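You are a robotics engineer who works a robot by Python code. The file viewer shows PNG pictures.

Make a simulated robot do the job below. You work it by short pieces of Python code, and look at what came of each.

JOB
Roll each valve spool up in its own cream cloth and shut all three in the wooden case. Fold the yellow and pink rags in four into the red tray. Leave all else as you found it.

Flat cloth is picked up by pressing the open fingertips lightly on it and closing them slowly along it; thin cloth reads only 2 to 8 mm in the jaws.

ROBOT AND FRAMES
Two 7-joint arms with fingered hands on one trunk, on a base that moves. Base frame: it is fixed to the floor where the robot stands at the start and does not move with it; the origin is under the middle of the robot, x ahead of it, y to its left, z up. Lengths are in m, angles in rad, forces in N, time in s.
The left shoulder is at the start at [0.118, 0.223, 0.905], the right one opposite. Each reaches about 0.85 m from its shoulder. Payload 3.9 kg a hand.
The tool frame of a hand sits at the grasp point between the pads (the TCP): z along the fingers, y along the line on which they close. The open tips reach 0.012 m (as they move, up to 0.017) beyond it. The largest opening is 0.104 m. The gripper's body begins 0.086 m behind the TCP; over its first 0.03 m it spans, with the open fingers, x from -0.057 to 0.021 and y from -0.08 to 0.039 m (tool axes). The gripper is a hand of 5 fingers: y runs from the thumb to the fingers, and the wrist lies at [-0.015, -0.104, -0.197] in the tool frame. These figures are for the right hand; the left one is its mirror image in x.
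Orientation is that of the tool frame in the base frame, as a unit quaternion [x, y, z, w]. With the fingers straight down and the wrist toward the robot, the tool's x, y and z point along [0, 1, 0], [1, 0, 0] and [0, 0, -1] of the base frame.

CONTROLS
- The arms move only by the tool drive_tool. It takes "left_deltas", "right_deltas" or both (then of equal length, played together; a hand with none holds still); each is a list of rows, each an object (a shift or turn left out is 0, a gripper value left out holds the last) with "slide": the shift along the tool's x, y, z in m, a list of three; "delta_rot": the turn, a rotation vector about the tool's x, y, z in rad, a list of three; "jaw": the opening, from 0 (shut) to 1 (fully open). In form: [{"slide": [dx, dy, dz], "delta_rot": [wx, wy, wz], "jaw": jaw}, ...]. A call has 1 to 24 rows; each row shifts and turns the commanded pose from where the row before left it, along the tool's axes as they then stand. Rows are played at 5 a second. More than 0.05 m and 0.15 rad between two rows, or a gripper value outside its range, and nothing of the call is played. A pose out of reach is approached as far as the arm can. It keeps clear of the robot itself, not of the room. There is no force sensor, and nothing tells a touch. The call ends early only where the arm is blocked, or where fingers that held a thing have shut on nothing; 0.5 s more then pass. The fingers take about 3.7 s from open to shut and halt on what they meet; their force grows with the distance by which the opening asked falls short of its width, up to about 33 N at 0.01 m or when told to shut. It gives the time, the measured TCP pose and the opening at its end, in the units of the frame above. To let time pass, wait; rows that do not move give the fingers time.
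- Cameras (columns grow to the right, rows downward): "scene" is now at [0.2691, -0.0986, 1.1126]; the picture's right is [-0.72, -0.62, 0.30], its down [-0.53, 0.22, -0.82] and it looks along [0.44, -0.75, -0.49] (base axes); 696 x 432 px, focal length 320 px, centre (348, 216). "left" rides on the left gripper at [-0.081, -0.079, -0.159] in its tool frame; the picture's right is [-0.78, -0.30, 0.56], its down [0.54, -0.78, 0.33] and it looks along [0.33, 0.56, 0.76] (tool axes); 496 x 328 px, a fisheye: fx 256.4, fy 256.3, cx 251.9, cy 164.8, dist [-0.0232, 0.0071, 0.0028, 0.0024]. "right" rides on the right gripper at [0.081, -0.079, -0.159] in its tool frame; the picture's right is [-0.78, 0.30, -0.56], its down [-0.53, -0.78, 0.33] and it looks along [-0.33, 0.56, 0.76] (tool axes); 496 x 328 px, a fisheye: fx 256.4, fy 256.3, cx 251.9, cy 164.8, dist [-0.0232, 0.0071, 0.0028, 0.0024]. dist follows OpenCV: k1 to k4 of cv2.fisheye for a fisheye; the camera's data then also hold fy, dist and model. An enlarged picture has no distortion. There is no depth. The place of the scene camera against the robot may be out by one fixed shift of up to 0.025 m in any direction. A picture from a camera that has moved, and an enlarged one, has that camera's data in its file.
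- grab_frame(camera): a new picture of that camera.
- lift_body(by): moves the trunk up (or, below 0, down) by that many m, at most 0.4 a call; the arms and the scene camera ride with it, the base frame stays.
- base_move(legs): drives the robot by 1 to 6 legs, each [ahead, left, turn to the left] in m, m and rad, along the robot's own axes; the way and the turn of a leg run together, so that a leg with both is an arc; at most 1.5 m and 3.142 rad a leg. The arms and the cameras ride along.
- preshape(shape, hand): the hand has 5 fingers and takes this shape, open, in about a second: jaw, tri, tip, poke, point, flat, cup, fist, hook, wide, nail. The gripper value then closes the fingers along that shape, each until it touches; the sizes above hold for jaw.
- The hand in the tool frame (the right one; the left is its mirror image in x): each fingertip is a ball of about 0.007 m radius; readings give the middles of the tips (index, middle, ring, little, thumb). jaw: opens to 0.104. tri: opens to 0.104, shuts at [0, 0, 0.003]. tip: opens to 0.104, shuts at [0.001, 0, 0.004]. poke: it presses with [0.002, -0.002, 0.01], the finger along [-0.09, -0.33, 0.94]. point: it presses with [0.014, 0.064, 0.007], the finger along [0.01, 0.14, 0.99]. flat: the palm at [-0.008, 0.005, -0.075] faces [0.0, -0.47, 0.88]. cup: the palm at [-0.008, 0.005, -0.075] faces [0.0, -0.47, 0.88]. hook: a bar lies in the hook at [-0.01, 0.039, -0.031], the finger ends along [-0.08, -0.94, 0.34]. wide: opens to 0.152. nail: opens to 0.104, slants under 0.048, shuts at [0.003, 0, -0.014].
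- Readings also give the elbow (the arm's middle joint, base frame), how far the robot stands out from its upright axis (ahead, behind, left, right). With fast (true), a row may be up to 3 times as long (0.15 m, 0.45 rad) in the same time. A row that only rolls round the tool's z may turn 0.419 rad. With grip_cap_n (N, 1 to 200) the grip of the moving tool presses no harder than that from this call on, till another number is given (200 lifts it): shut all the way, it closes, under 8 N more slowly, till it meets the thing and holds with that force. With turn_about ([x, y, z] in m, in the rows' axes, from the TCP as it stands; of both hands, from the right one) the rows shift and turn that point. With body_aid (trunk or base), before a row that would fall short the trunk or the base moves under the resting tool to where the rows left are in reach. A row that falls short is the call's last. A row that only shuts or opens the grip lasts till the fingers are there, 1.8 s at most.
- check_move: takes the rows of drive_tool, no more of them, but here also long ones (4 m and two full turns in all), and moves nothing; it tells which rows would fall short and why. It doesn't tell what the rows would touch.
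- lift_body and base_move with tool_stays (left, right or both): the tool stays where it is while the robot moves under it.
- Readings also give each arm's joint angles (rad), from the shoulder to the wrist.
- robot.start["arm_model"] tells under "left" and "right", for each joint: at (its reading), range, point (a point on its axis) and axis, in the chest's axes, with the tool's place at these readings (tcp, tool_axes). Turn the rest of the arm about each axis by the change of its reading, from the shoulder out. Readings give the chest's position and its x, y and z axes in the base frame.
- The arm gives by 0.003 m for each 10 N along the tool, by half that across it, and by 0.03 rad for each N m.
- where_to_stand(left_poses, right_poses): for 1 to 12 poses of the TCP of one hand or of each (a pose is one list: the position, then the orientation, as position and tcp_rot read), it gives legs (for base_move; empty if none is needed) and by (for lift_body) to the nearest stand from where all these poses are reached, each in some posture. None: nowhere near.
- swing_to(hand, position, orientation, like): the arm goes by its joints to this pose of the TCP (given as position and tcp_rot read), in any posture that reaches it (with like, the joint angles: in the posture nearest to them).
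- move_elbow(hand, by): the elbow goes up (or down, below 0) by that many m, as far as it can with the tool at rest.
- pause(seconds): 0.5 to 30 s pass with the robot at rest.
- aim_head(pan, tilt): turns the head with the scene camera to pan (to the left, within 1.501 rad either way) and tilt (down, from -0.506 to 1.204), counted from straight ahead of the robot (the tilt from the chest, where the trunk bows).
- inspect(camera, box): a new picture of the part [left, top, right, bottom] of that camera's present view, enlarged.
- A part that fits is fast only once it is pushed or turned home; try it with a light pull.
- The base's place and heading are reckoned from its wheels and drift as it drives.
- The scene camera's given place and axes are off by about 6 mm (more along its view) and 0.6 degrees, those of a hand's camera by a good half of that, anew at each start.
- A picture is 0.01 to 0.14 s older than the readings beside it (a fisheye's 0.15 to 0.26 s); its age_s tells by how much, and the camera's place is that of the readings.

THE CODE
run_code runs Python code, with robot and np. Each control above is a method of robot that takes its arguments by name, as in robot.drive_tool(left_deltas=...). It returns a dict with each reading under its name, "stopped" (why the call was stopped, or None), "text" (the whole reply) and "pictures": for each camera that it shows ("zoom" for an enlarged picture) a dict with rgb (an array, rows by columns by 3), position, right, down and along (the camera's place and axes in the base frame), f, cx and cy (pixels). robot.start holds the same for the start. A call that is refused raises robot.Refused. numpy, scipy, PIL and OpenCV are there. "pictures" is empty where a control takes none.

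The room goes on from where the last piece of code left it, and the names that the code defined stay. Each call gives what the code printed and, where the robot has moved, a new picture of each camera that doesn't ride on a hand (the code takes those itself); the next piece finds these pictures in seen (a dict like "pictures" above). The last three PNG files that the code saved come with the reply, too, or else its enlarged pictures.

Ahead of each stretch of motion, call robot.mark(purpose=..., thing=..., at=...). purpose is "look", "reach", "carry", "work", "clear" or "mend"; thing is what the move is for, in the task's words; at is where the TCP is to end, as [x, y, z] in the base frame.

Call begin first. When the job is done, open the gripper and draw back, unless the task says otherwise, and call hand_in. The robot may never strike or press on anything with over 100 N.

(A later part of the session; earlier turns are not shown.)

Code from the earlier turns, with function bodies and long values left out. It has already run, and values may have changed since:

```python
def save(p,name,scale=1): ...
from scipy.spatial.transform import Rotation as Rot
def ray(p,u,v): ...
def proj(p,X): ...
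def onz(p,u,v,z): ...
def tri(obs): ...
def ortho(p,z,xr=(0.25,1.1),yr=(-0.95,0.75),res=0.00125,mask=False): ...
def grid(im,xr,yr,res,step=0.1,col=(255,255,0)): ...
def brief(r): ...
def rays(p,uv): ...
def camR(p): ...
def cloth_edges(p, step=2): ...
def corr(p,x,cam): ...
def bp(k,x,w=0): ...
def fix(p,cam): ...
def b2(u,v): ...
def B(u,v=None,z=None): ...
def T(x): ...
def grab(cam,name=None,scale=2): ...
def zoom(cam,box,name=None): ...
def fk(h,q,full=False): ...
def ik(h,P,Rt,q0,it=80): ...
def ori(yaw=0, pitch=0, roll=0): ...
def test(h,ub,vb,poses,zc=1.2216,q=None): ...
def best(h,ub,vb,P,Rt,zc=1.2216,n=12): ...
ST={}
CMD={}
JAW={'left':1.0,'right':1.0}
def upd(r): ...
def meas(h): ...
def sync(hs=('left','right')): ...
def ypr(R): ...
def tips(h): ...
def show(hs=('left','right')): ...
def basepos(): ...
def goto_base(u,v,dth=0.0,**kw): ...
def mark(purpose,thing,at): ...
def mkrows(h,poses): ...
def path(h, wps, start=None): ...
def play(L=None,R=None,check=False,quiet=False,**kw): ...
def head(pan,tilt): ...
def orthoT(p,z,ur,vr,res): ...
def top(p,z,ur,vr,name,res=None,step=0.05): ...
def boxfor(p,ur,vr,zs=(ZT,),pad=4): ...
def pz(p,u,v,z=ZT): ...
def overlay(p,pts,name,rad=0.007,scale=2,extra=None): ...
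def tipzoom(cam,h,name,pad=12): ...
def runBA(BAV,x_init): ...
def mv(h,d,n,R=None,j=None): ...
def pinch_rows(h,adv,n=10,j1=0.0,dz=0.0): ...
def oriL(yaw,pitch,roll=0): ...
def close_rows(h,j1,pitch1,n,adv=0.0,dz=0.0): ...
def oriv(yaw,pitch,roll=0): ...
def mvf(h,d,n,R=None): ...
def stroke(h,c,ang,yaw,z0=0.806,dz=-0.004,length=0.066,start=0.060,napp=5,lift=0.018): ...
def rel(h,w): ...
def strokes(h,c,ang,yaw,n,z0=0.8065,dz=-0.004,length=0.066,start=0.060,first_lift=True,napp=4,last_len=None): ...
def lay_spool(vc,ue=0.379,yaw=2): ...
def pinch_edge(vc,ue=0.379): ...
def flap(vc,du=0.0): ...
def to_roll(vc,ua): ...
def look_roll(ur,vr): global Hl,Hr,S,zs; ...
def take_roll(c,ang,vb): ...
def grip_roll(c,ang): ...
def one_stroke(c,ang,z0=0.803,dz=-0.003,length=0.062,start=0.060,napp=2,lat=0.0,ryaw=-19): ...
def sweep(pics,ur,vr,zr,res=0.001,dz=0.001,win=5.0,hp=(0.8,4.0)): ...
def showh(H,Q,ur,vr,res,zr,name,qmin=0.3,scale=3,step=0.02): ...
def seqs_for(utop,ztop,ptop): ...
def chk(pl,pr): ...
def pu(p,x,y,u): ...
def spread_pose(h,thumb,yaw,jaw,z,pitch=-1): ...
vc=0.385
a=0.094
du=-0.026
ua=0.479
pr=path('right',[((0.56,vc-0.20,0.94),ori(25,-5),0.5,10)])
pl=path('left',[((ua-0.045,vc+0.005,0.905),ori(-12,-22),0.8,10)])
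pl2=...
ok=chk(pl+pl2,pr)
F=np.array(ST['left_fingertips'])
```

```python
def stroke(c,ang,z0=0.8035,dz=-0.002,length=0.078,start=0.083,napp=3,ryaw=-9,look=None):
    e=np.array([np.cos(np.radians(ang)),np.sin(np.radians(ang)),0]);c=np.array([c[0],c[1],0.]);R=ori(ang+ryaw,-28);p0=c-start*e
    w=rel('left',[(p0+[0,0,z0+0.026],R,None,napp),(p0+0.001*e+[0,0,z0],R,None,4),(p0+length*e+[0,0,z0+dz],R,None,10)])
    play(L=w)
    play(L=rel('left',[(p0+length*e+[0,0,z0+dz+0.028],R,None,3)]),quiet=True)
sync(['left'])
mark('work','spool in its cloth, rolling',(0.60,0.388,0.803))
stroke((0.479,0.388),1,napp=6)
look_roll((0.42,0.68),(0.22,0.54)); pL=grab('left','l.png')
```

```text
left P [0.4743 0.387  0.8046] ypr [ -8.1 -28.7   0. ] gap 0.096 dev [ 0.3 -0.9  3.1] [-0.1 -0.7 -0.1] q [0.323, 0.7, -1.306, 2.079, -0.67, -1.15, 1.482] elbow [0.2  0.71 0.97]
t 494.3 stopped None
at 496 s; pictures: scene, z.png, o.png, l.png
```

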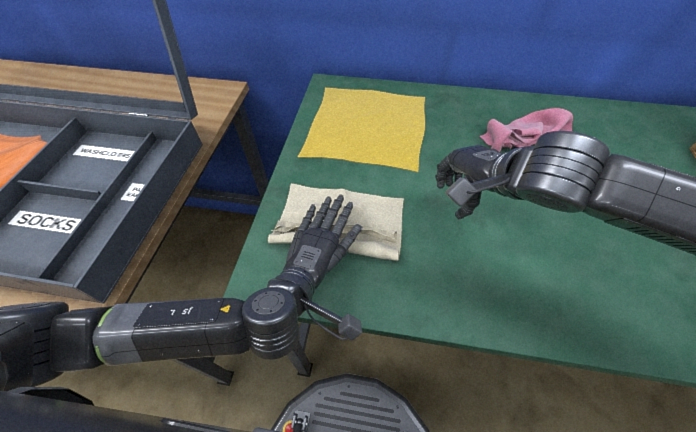

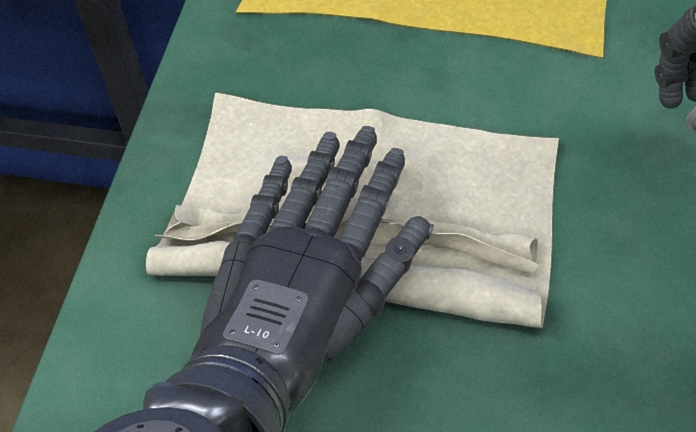

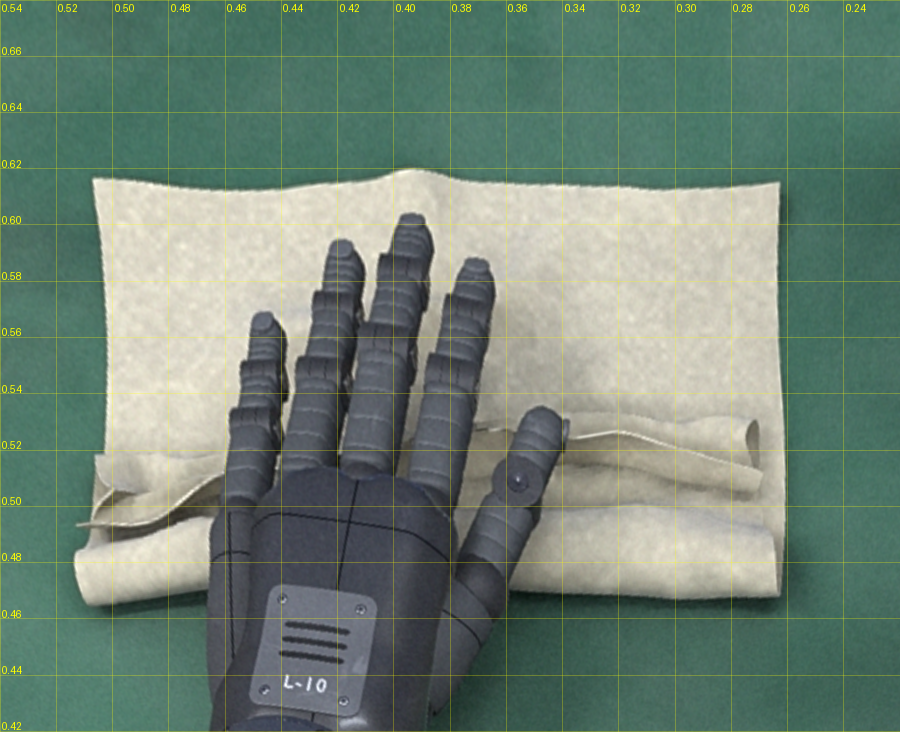

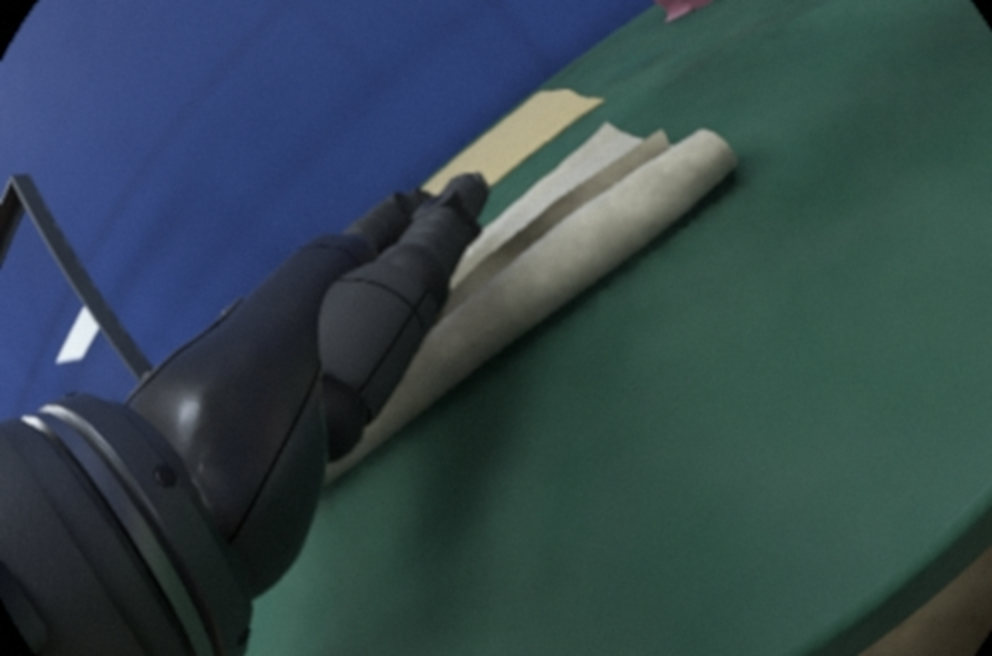

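```python
def stroke_only(c,ang,z0=0.8035,dz=-0.002,length=0.078,start=0.083,napp=3,ndown=3,ryaw=-9,hz=0.026,lift_rows=0,nst=10):
    e=np.array([np.cos(np.radians(ang)),np.sin(np.radians(ang)),0]);c=np.array([c[0],c[1],0.]);R=ori(ang+ryaw,-28);p0=c-start*e
    w=[]
    if lift_rows: w.append((CMD['left'][0]+[0,0,hz]-0.004*e,None,None,lift_rows))
    w+=[(p0+[0,0,z0+hz],R,None,napp),(p0+0.001*e+[0,0,z0],R,None,ndown),(p0+length*e+[0,0,z0+dz],R,None,nst)]
    return play(L=rel('left',w))
stroke_only((0.481,0.388),1,napp=5,length=0.084)
look_roll((0.42,0.68),(0.22,0.54)); pL=grab('left','l.png'); print(np.round(tips('left'),4))
```

```text
left P [0.482  0.3864 0.8055] ypr [ -8.1 -28.9  -0.1] gap 0.096 dev [-0.  -1.6  4. ] [-0.2 -0.9 -0.2] q [0.337, 0.696, -1.3, 2.065, -0.66, -1.138, 1.482] elbow [0.21 0.71 0.98]
t 499.7 stopped None
[[0.552  0.3638 0.8727]
 [0.5671 0.3859 0.8745]
 [0.5607 0.4069 0.8764]
 [0.539  0.4348 0.8822]
 [0.5032 0.3417 0.8738]]
at 501 s; pictures: scene, z.png, o.png, l.png
```

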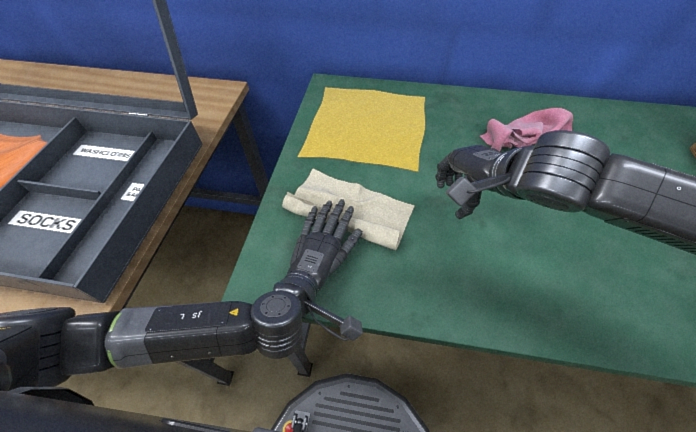

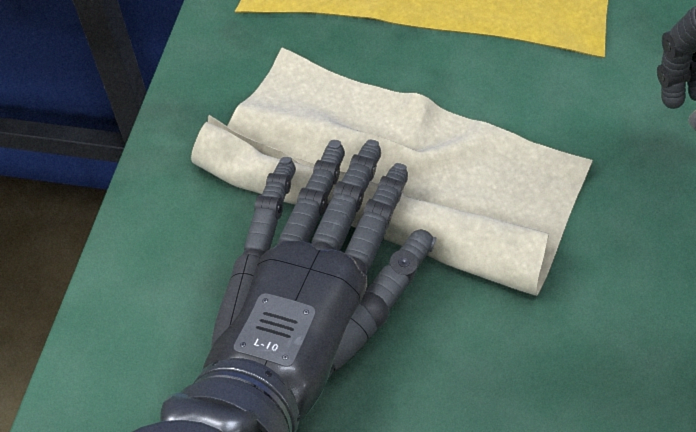

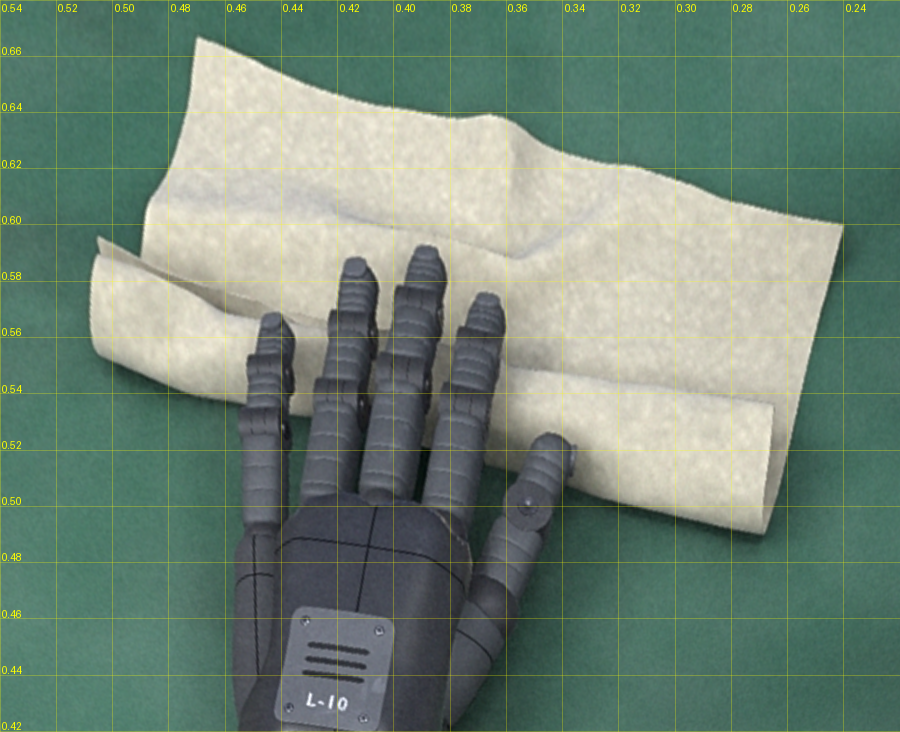

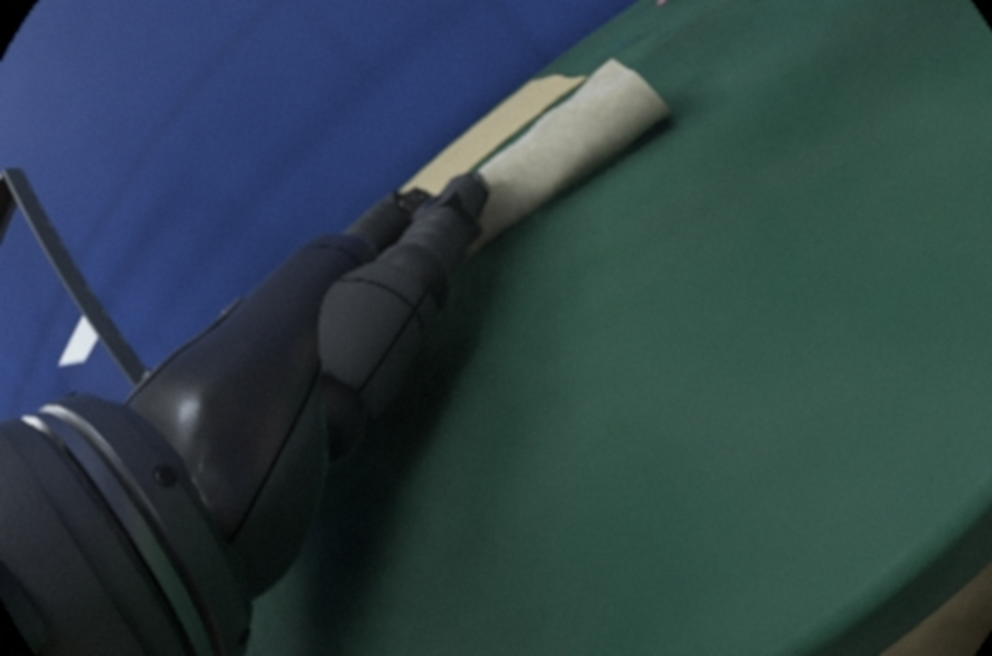

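```python
stroke_only((0.526,0.388),-12,napp=2,ndown=2,lift_rows=2,length=0.074,hz=0.027,z0=0.8045)
look_roll((0.44,0.70),(0.22,0.54)); pL=grab('left','l.png'); print(np.round(tips('left'),4))
```

```text
left P [0.5171 0.3893 0.8034] ypr [-20.9 -28.2  -0.1] gap 0.096 dev [-0.1 -0.6  0.9] [-0.2 -0.1  0.1] q [0.485, 0.794, -1.33, 1.984, -0.524, -0.808, 1.461] elbow [0.23 0.74 1.01]
t 507.7 stopped None
[[0.5808 0.3528 0.8708]
 [0.5999 0.3696 0.8708]
 [0.5991 0.3928 0.8715]
 [0.5825 0.4237 0.8689]
 [0.5293 0.3421 0.8716]]
at 509 s; pictures: scene, z.png, o.png, l.png
```

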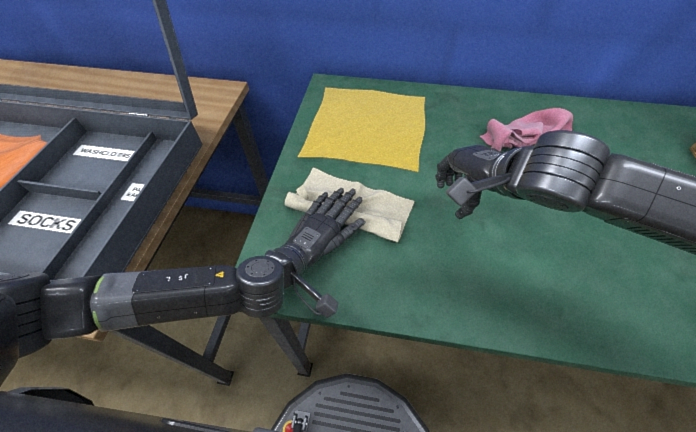

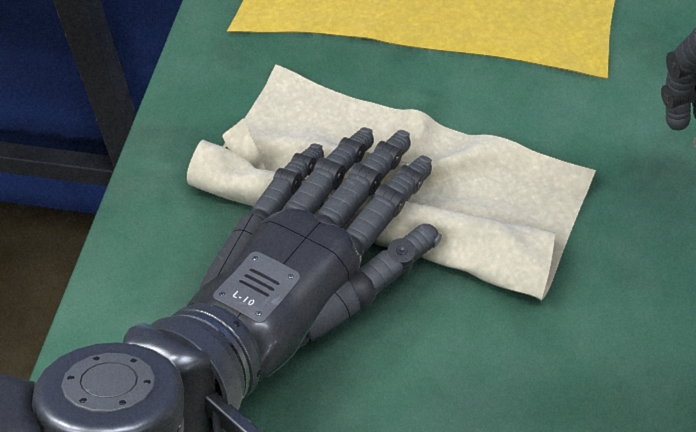

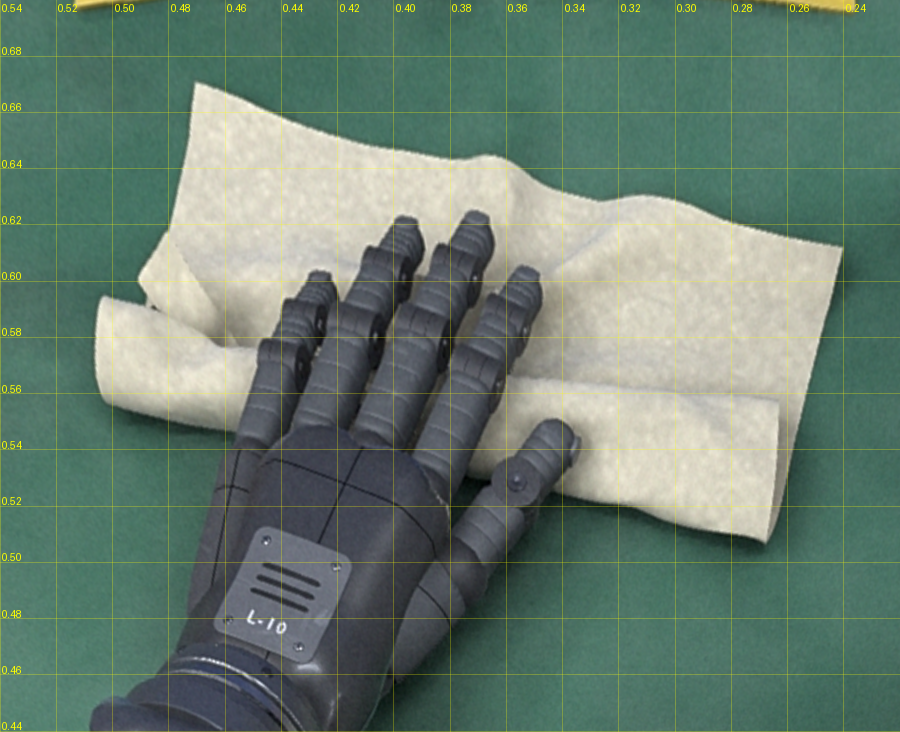

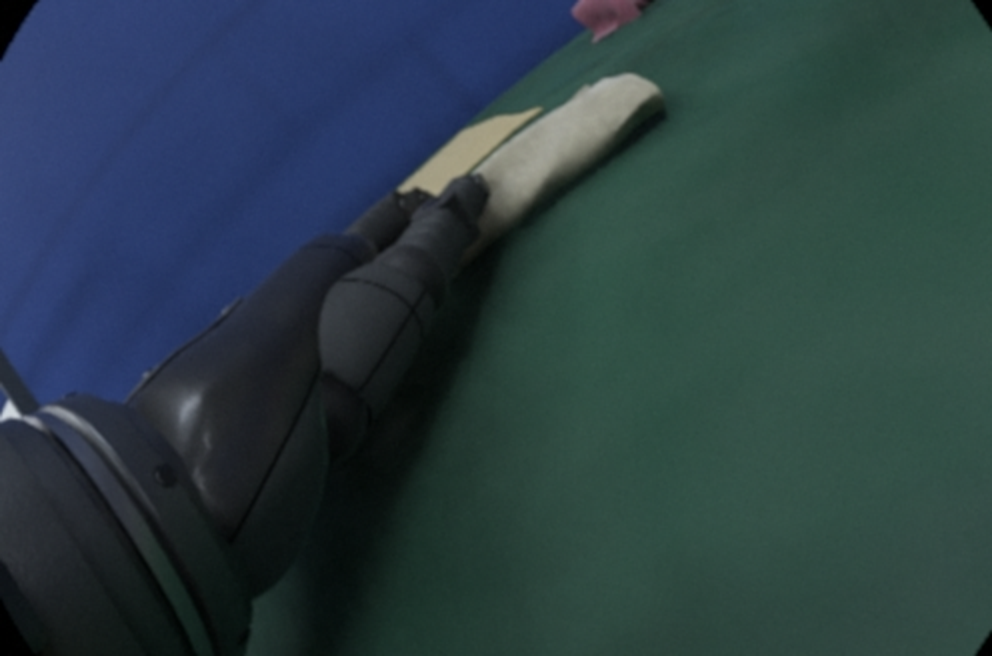

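```python
def hop_stroke(c,ang,z0=0.8035,dz=-0.002,length=0.076,start=0.083,ryaw=-9,hz=0.033,nst=7):
    e=np.array([np.cos(np.radians(ang)),np.sin(np.radians(ang)),0]);c=np.array([c[0],c[1],0.]);R=ori(ang+ryaw,-28);p0=c-start*e+[0,0,z0]
    P,R0_=CMD['left']; d=p0-P; d[2]=0
    Rm=Rot.from_rotvec(0.5*Rot.from_matrix(R@R0_.T).as_rotvec()).as_matrix()@R0_
    w=[(P+0.10*d+[0,0,hz],R0_,None),(p0-0.10*d+[0,0,hz],Rm,None),(p0,R,None)]
    for i in range(1,nst+1):
        s=(i-0.5)/(nst-0.5); w.append((p0+length*s*e+[0,0,dz*s],R,None))
    return play(L=w)
hop_stroke((0.542,0.388),-10)
look_roll((0.46,0.72),(0.22,0.54)); pL=grab('left','l.png'); print(np.round(tips('left'),4))
```

```text
left P [0.5354 0.3881 0.8022] ypr [-19.  -28.   -0.5] gap 0.096 dev [ 0.2 -1.1  0.7] [-0.4  0.1 -0.2] q [0.511, 0.759, -1.319, 1.941, -0.487, -0.822, 1.454] elbow [0.24 0.73 1.  ]
t 511.4 stopped None
[[0.6004 0.3538 0.8694]
 [0.619  0.3711 0.8693]
 [0.6175 0.3943 0.8699]
 [0.6005 0.4241 0.8699]
 [0.5474 0.3399 0.8703]]
at 511 s; pictures: scene, z.png, o.png, l.png
```

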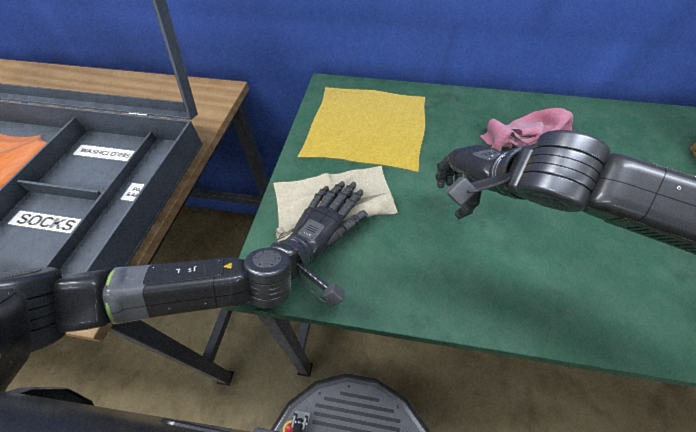

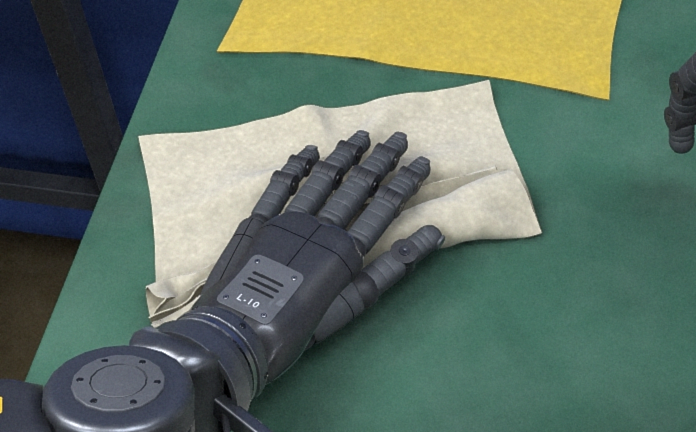

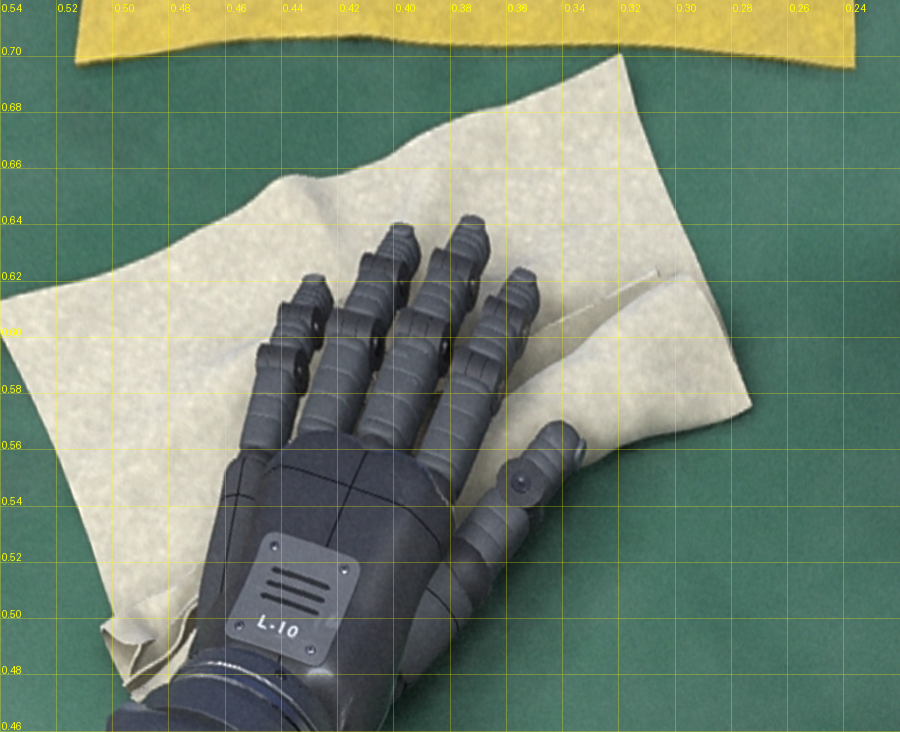

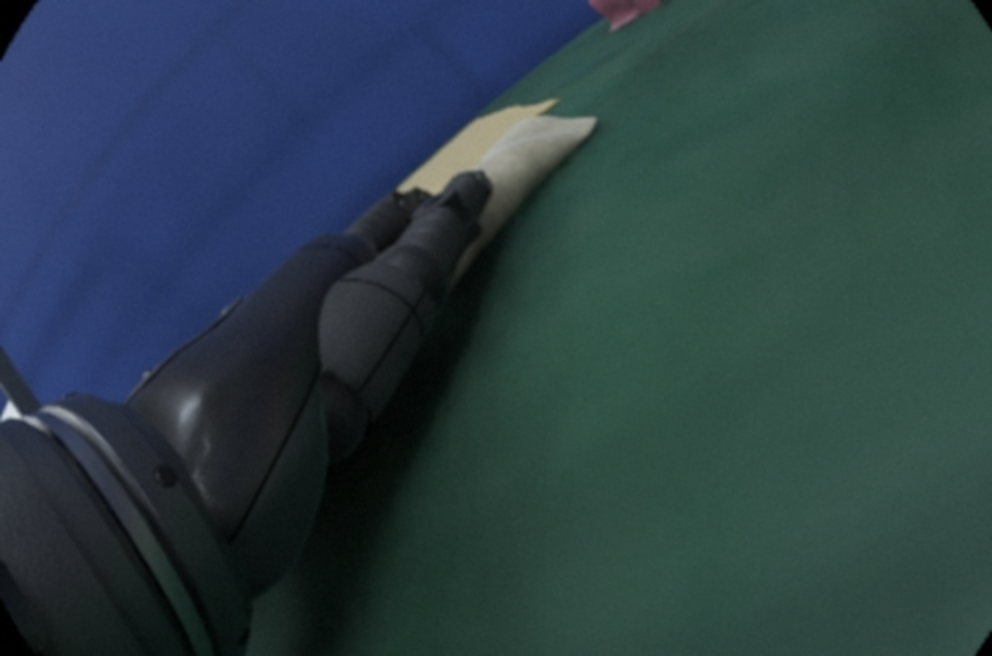

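```python
mark('mend','spool in its cloth',(0.46,0.43,0.89))
P=CMD['left'][0]
play(L=rel('left',[(P+[0,0,0.04],None,None,4),((0.455,0.44,0.89),ori(0,-26),None,6)]))
look_roll((0.42,0.72),(0.22,0.56)); pL=grab('left','l.png'); 
```

```text
left P [0.4551 0.4396 0.8903] ypr [  0.4 -26.   -0.5] gap 0.096 dev [ 0.1 -0.4  0.3] [-0.4 -0.   0.2] q [0.419, 0.853, -1.292, 2.414, -0.475, -1.454, 1.429] elbow [0.21 0.75 1.01]
t 513.9 stopped None
at 514 s; pictures: scene, z.png, o.png, l.png
```

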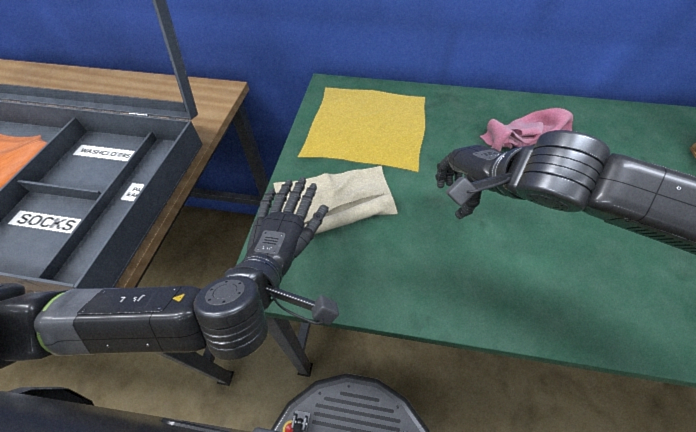

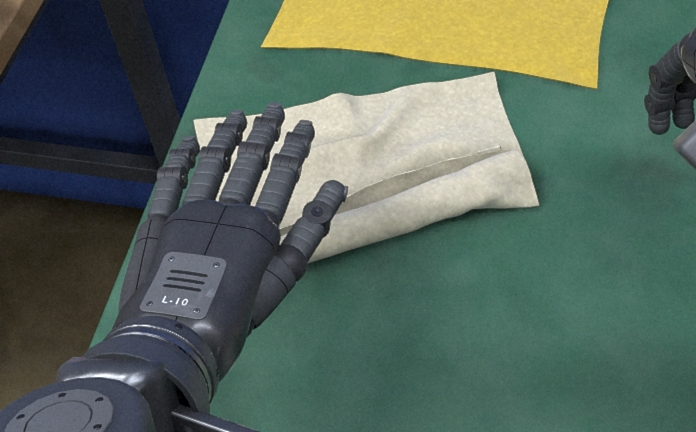

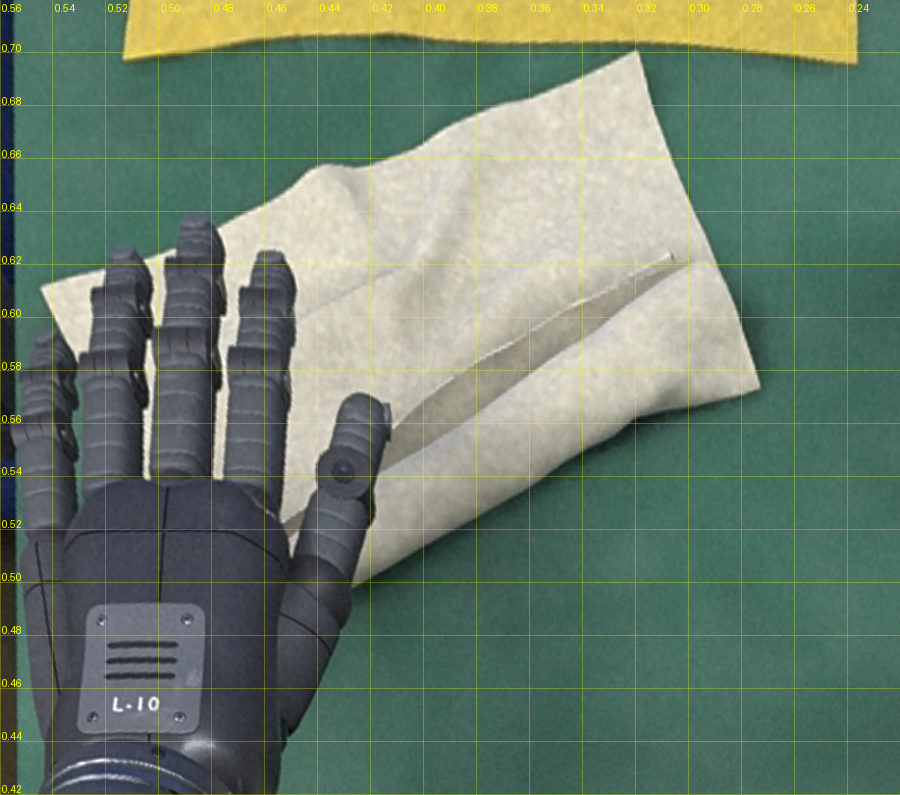

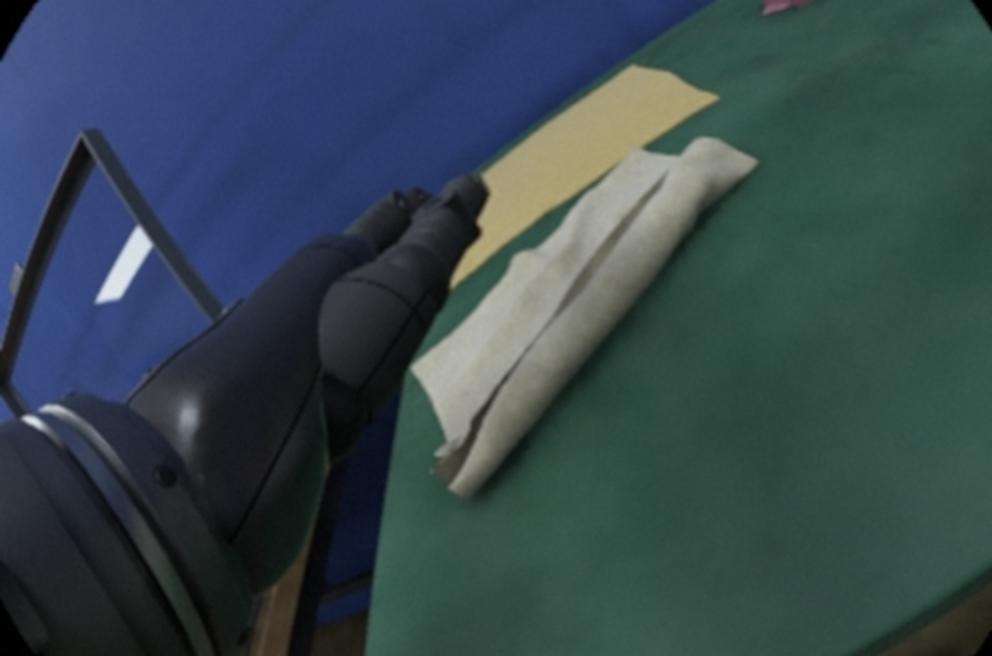

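```python
sync()
c=(0.536,0.39)
mark('mend','spool in its cloth, slid square again',(0.536,0.39,0.865))
pl=rel('left',[((0.445,0.53,0.90),ori(-10,-22),None,6),((0.44,0.58,0.91),ori(-15,-20),None,6)])
pr=path('right',[((0.55,0.27,0.925),ori(28,-3),0.40,6),((c[0],c[1],0.893),ori(30,-1),0.34,7)])
if chk(pl,pr):
    play(L=pl,R=pr)
    pR=grab('right','r.png'); top(pR,0.864,(0.44,0.66),(0.28,0.54),'o.png',step=0.02); print(np.round(tips('right'),4))
```

```text
every row is in reach
left P [0.4399 0.5801 0.9095] ypr [-15.  -20.1  -0.1] gap 0.096 dev [-0.1  0.1 -0.5] [-0.1 -0.1 -0. ] q [0.417, 1.587, -1.182, 2.417, -0.312, -0.632, 1.644] elbow [0.13 0.85 1.21]
right P [0.5355 0.3892 0.892 ] ypr [30.1 -1.  -0.3] gap 0.0368 dev [-0.5 -0.8 -1. ] [-0.2 -0.2  0.1] q [1.148, 0.22, -1.518, 1.744, 0.571, -1.248, 1.07] elbow [0.41 0.02 1.09]
t 517.5 stopped None
[[0.5532 0.406  0.8893]
 [0.5632 0.3923 0.8888]
 [0.5714 0.3787 0.8931]
 [0.5802 0.3654 0.9048]
 [0.5132 0.3761 0.888 ]]
at 518 s; pictures: scene, r.png, o.png
```

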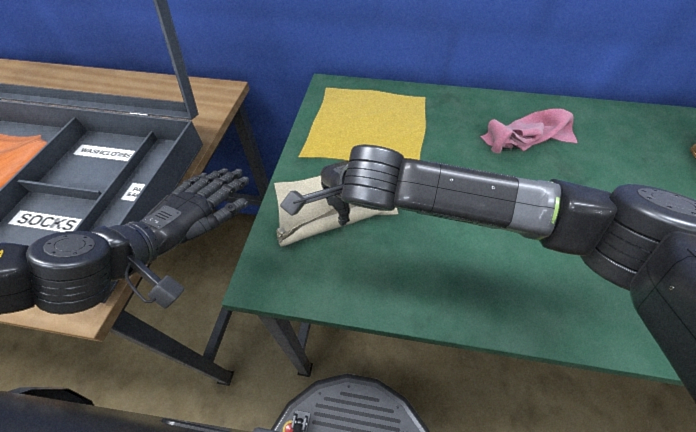

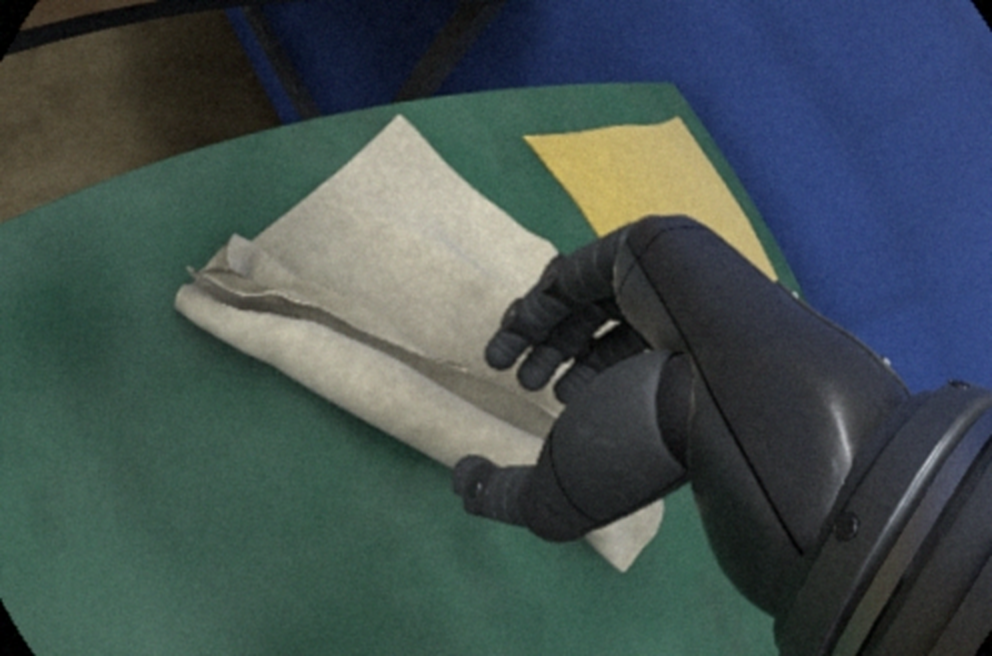

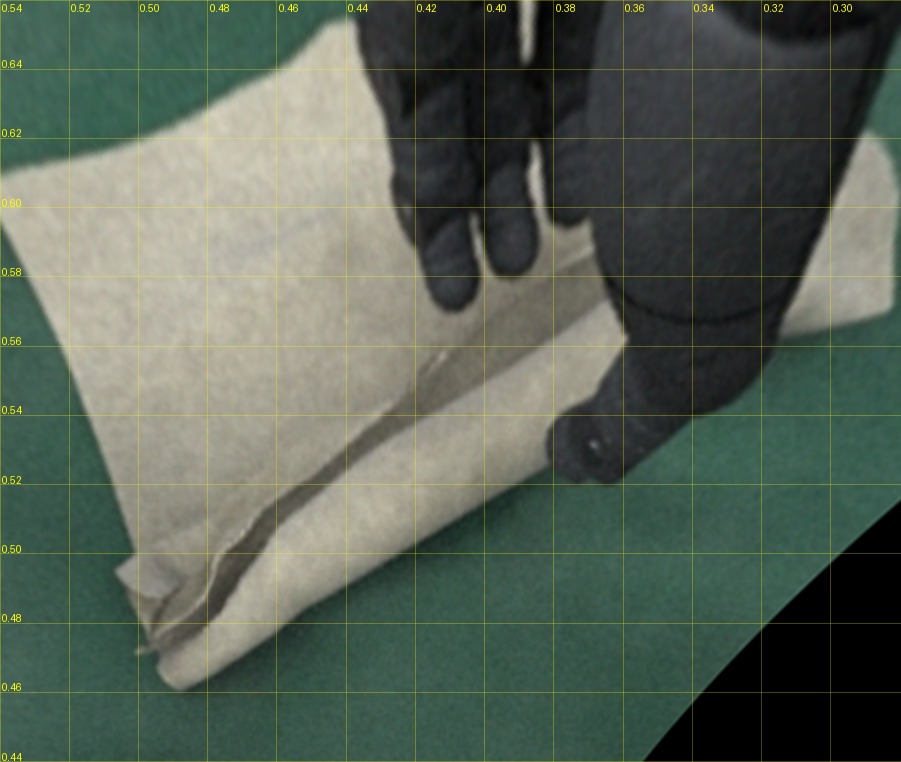

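```python
e=np.array([np.cos(np.radians(30)),np.sin(np.radians(30)),0]); c3=np.array([0.536,0.39,0])
pr=path('right',[(c3-0.004*e+[0,0,0.876],ori(30,-1),0.34,3),(c3-0.002*e+[0,0,0.8655],ori(30,-1),0.34,3),(c3-0.001*e+[0,0,0.8655],ori(30,-1),0.08,6),(c3-0.001*e+[0,0,0.8655],ori(30,-1),0.06,1)])
play(R=pr,grip_cap_n=12); print(np.round(tips('right'),4))
pR=grab('right','r.png')
```

```text
right P [0.5346 0.3888 0.8652] ypr [30.1 -1.  -0.3] gap 0.0238 dev [-0.5 -0.7 -0.3] [-0.2 -0.2  0.1] q [1.101, 0.218, -1.541, 1.707, 0.52, -1.203, 1.073] elbow [0.4  0.02 1.07]
t 521.3 stopped None
[[0.547  0.4027 0.8608]
 [0.5565 0.3885 0.8627]
 [0.5621 0.3727 0.8641]
 [0.5697 0.3607 0.878 ]
 [0.52   0.3817 0.8631]]
at 521 s; pictures: scene, r.png
```

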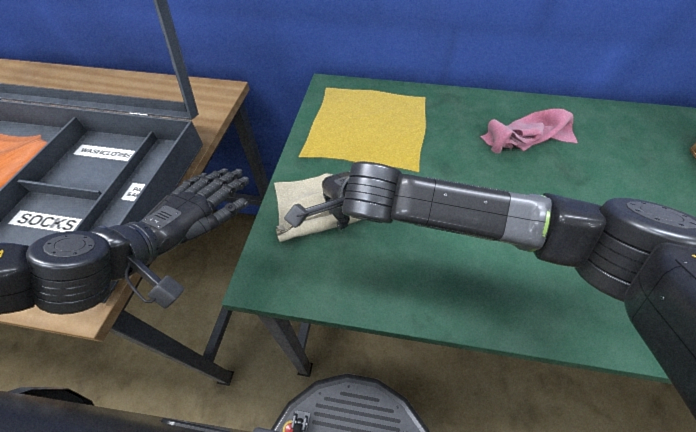

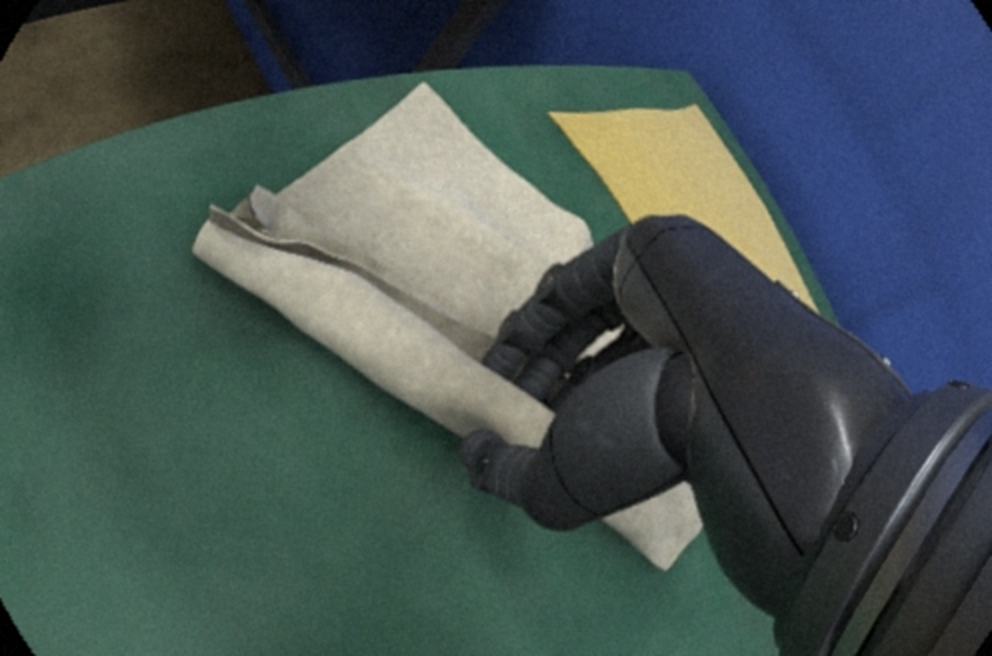

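```python
def long_stroke_wps(c,ang,psi=-30,start=0.078,length=0.112,z0=0.809,z1=0.799,lat=0.008,pitch=-28,napp=4,ndown=3,nst=14):
    e=np.array([np.cos(np.radians(ang)),np.sin(np.radians(ang)),0]);l=np.array([-e[1],e[0],0]);c=np.array([c[0],c[1],0.])+lat*l;R=ori(ang+psi,pitch);p0=c-start*e
    return [(p0+[0,0,z0+0.024],R,None,napp),(p0+0.001*e+[0,0,z0],R,None,ndown),(p0+length*e+[0,0,z1],R,None,nst)]
w=rel('left',long_stroke_wps((0.478,0.36),5,napp=8))
r=play(L=w,check=True)
pr=path('right',[((0.505,0.372,0.8655),ori(20,-1),0.06,6),((0.478,0.36,0.8655),ori(10,-1),0.06,6)])
play(R=pr)
pr=path('right',[((0.478,0.36,0.866),ori(10,-1),0.22,1),((0.479,0.36,0.867),ori(10,-1),0.36,4),((0.479,0.358,0.90),ori(10,-1),0.38,3),((0.50,0.20,0.93),ori(20,-5),0.4,7)])
mark('clear','spool in its cloth',(0.50,0.20,0.93))
play(R=pr)
look_roll((0.40,0.68),(0.20,0.52))
```

```text
left rows 25 max step 0.043 rot 0.041
every row is in reach
left fingertips at the last pose, as now bent (base frame): [[0.52, 0.406, 0.865], [0.538, 0.424, 0.864], [0.535, 0.448, 0.865], [0.516, 0.477, 0.866], [0.468, 0.392, 0.866]]
right P [0.4781 0.3598 0.8656] ypr [ 9.9 -1.1 -0.2] gap 0.0157 dev [ 0.1 -0.2  0.1] [-0.2 -0.1 -0.1] q [0.998, 0.211, -1.548, 1.918, 0.333, -1.602, 1.457] elbow [0.39 0.02 1.04]
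t 526.8 stopped None
right P [0.5006 0.1993 0.9302] ypr [20.  -4.9 -0.6] gap 0.0409 dev [ 0.6 -0.7  0.2] [-0.6 -0.1 -0. ] q [1.103, 0.813, -1.442, 2.274, 0.511, -1.29, 1.166] elbow [ 0.33 -0.15  1.11]
t 531.3 stopped None
at 531 s; pictures: scene, z.png, o.png
```

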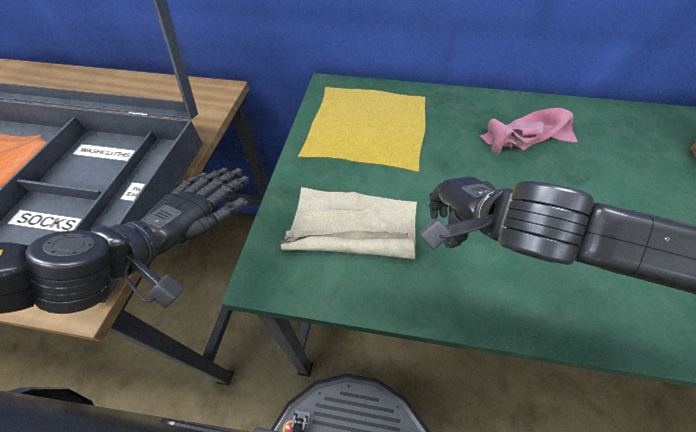

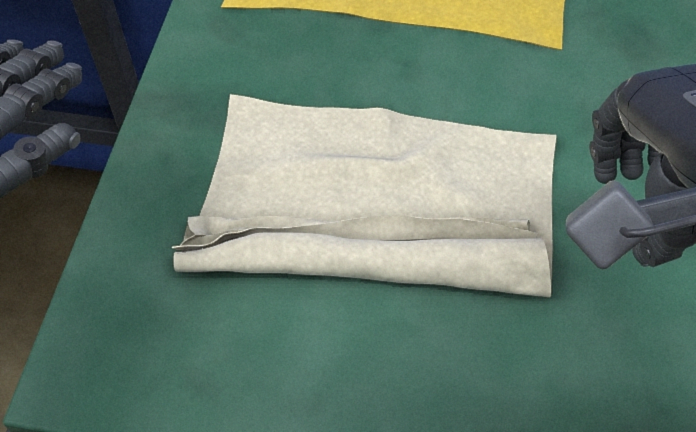

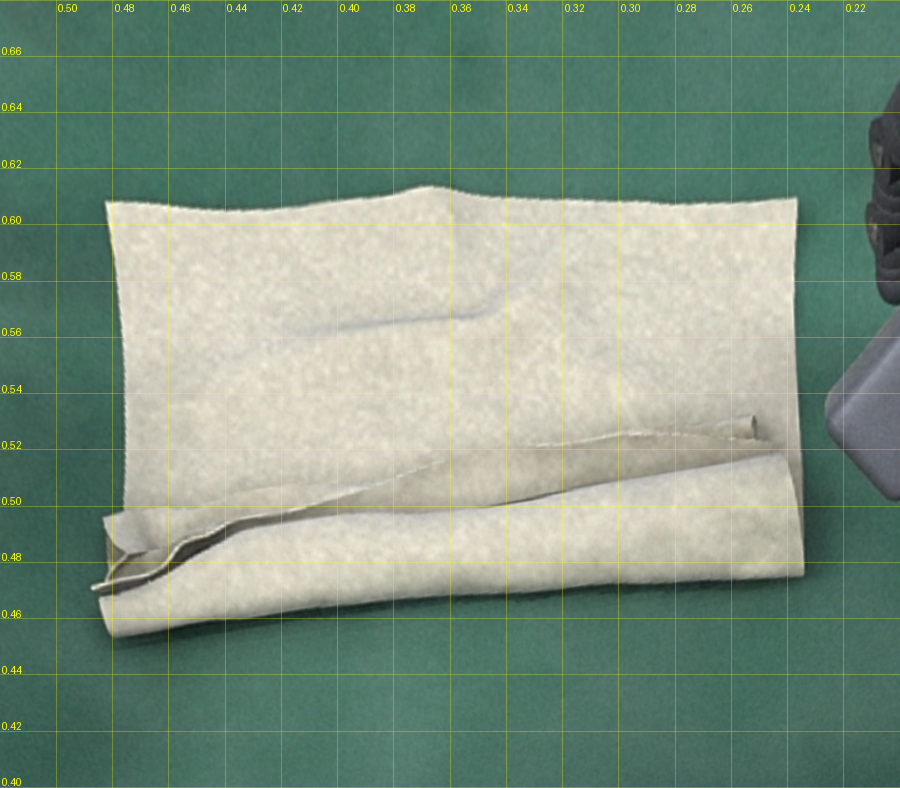

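```python
sync(['left'])
mark('work','spool in its cloth, rolling',(0.513,0.37,0.80))
w=long_stroke_wps((0.479,0.36),3,napp=4)
pre=[((0.415,0.42,0.875),ori(-24,-27),None,7)]
full=rel('left',pre+w)
k=7+4+3+7
play(L=full[:k]); print(np.round(tips('left'),4))
look_roll((0.42,0.68),(0.20,0.52)); pL=grab('left','l.png')
```

```text
left P [0.4583 0.3656 0.8053] ypr [-27.2 -28.5   0.1] gap 0.0 dev [ 0.3 -1.3  4.1] [-0.2 -0.4 -0.2] q [0.396, 0.819, -1.363, 2.096, -0.618, -0.808, 1.421] elbow [0.21 0.74 1.  ]
t 536.0 stopped None
[[0.5195 0.3217 0.8768]
 [0.5381 0.3369 0.8732]
 [0.5398 0.3606 0.8728]
 [0.5271 0.3916 0.8729]
 [0.464  0.3176 0.8729]]
at 537 s; pictures: scene, z.png, o.png, l.png
```

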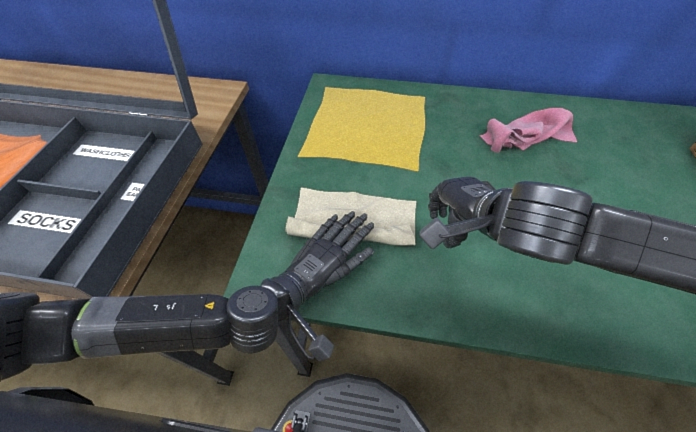

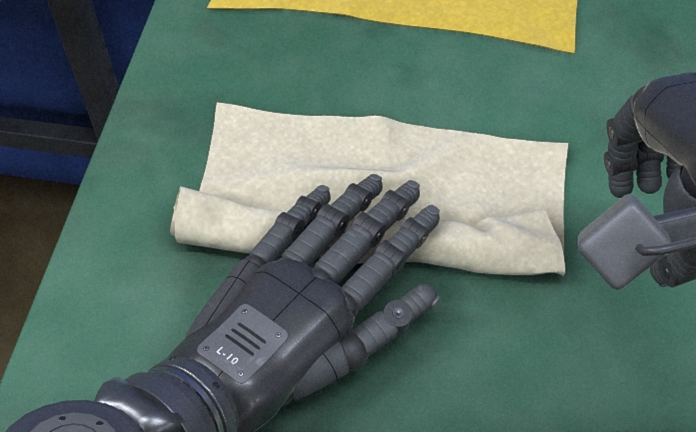

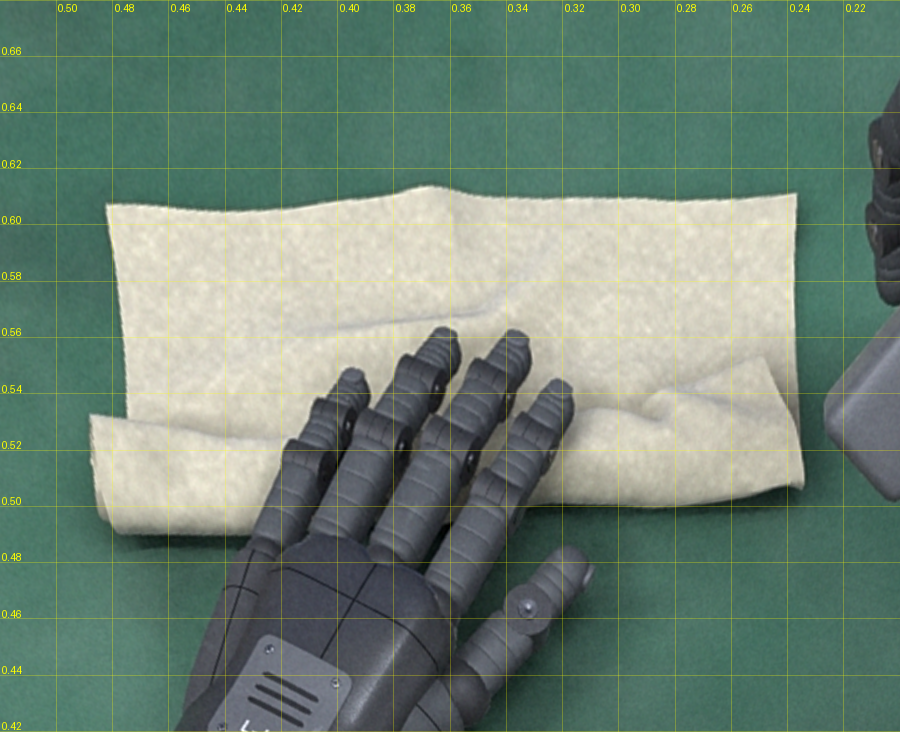

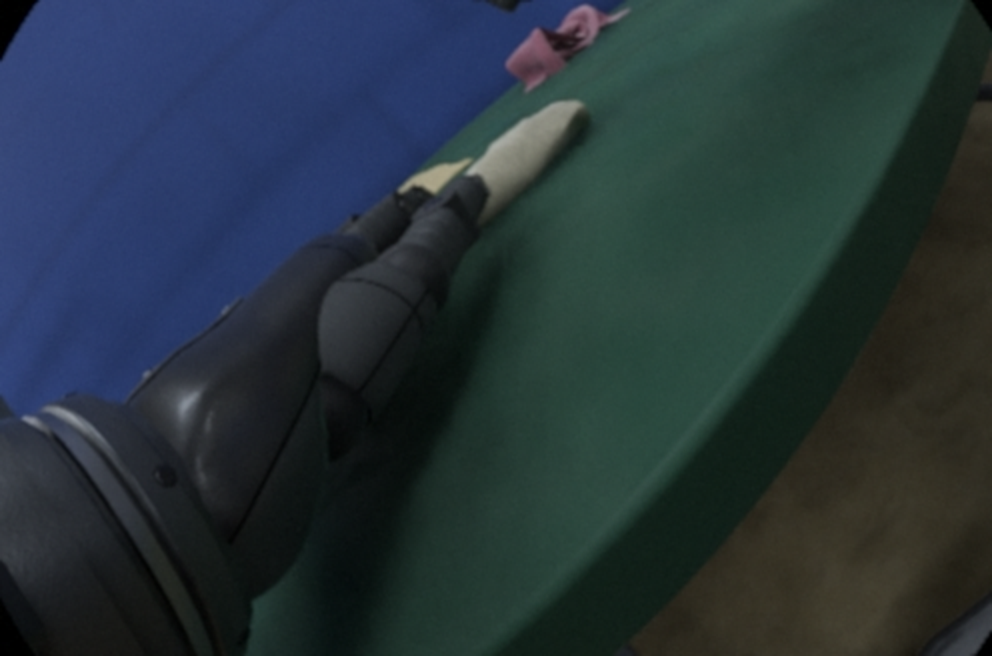

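```python
play(L=rel('left',[(full[-1][0]+[-0.002,0,-0.0005],None,None,8)])); print(np.round(tips('left'),4))
look_roll((0.42,0.68),(0.20,0.52)); pL=grab('left','l.png')
```

```text
left P [0.5099 0.3688 0.8014] ypr [-26.9 -28.3  -0.4] gap 0.096 dev [-0.6 -1.   2.9] [-0.5 -0.2 -0. ] q [0.501, 0.782, -1.346, 1.97, -0.51, -0.716, 1.415] elbow [0.24 0.73 1.01]
t 539.4 stopped None
[[0.5684 0.3254 0.8663]
 [0.5896 0.3404 0.8695]
 [0.5917 0.3644 0.8686]
 [0.5791 0.3947 0.8688]
 [0.5161 0.3212 0.8692]]
at 539 s; pictures: scene, z.png, o.png, l.png
```

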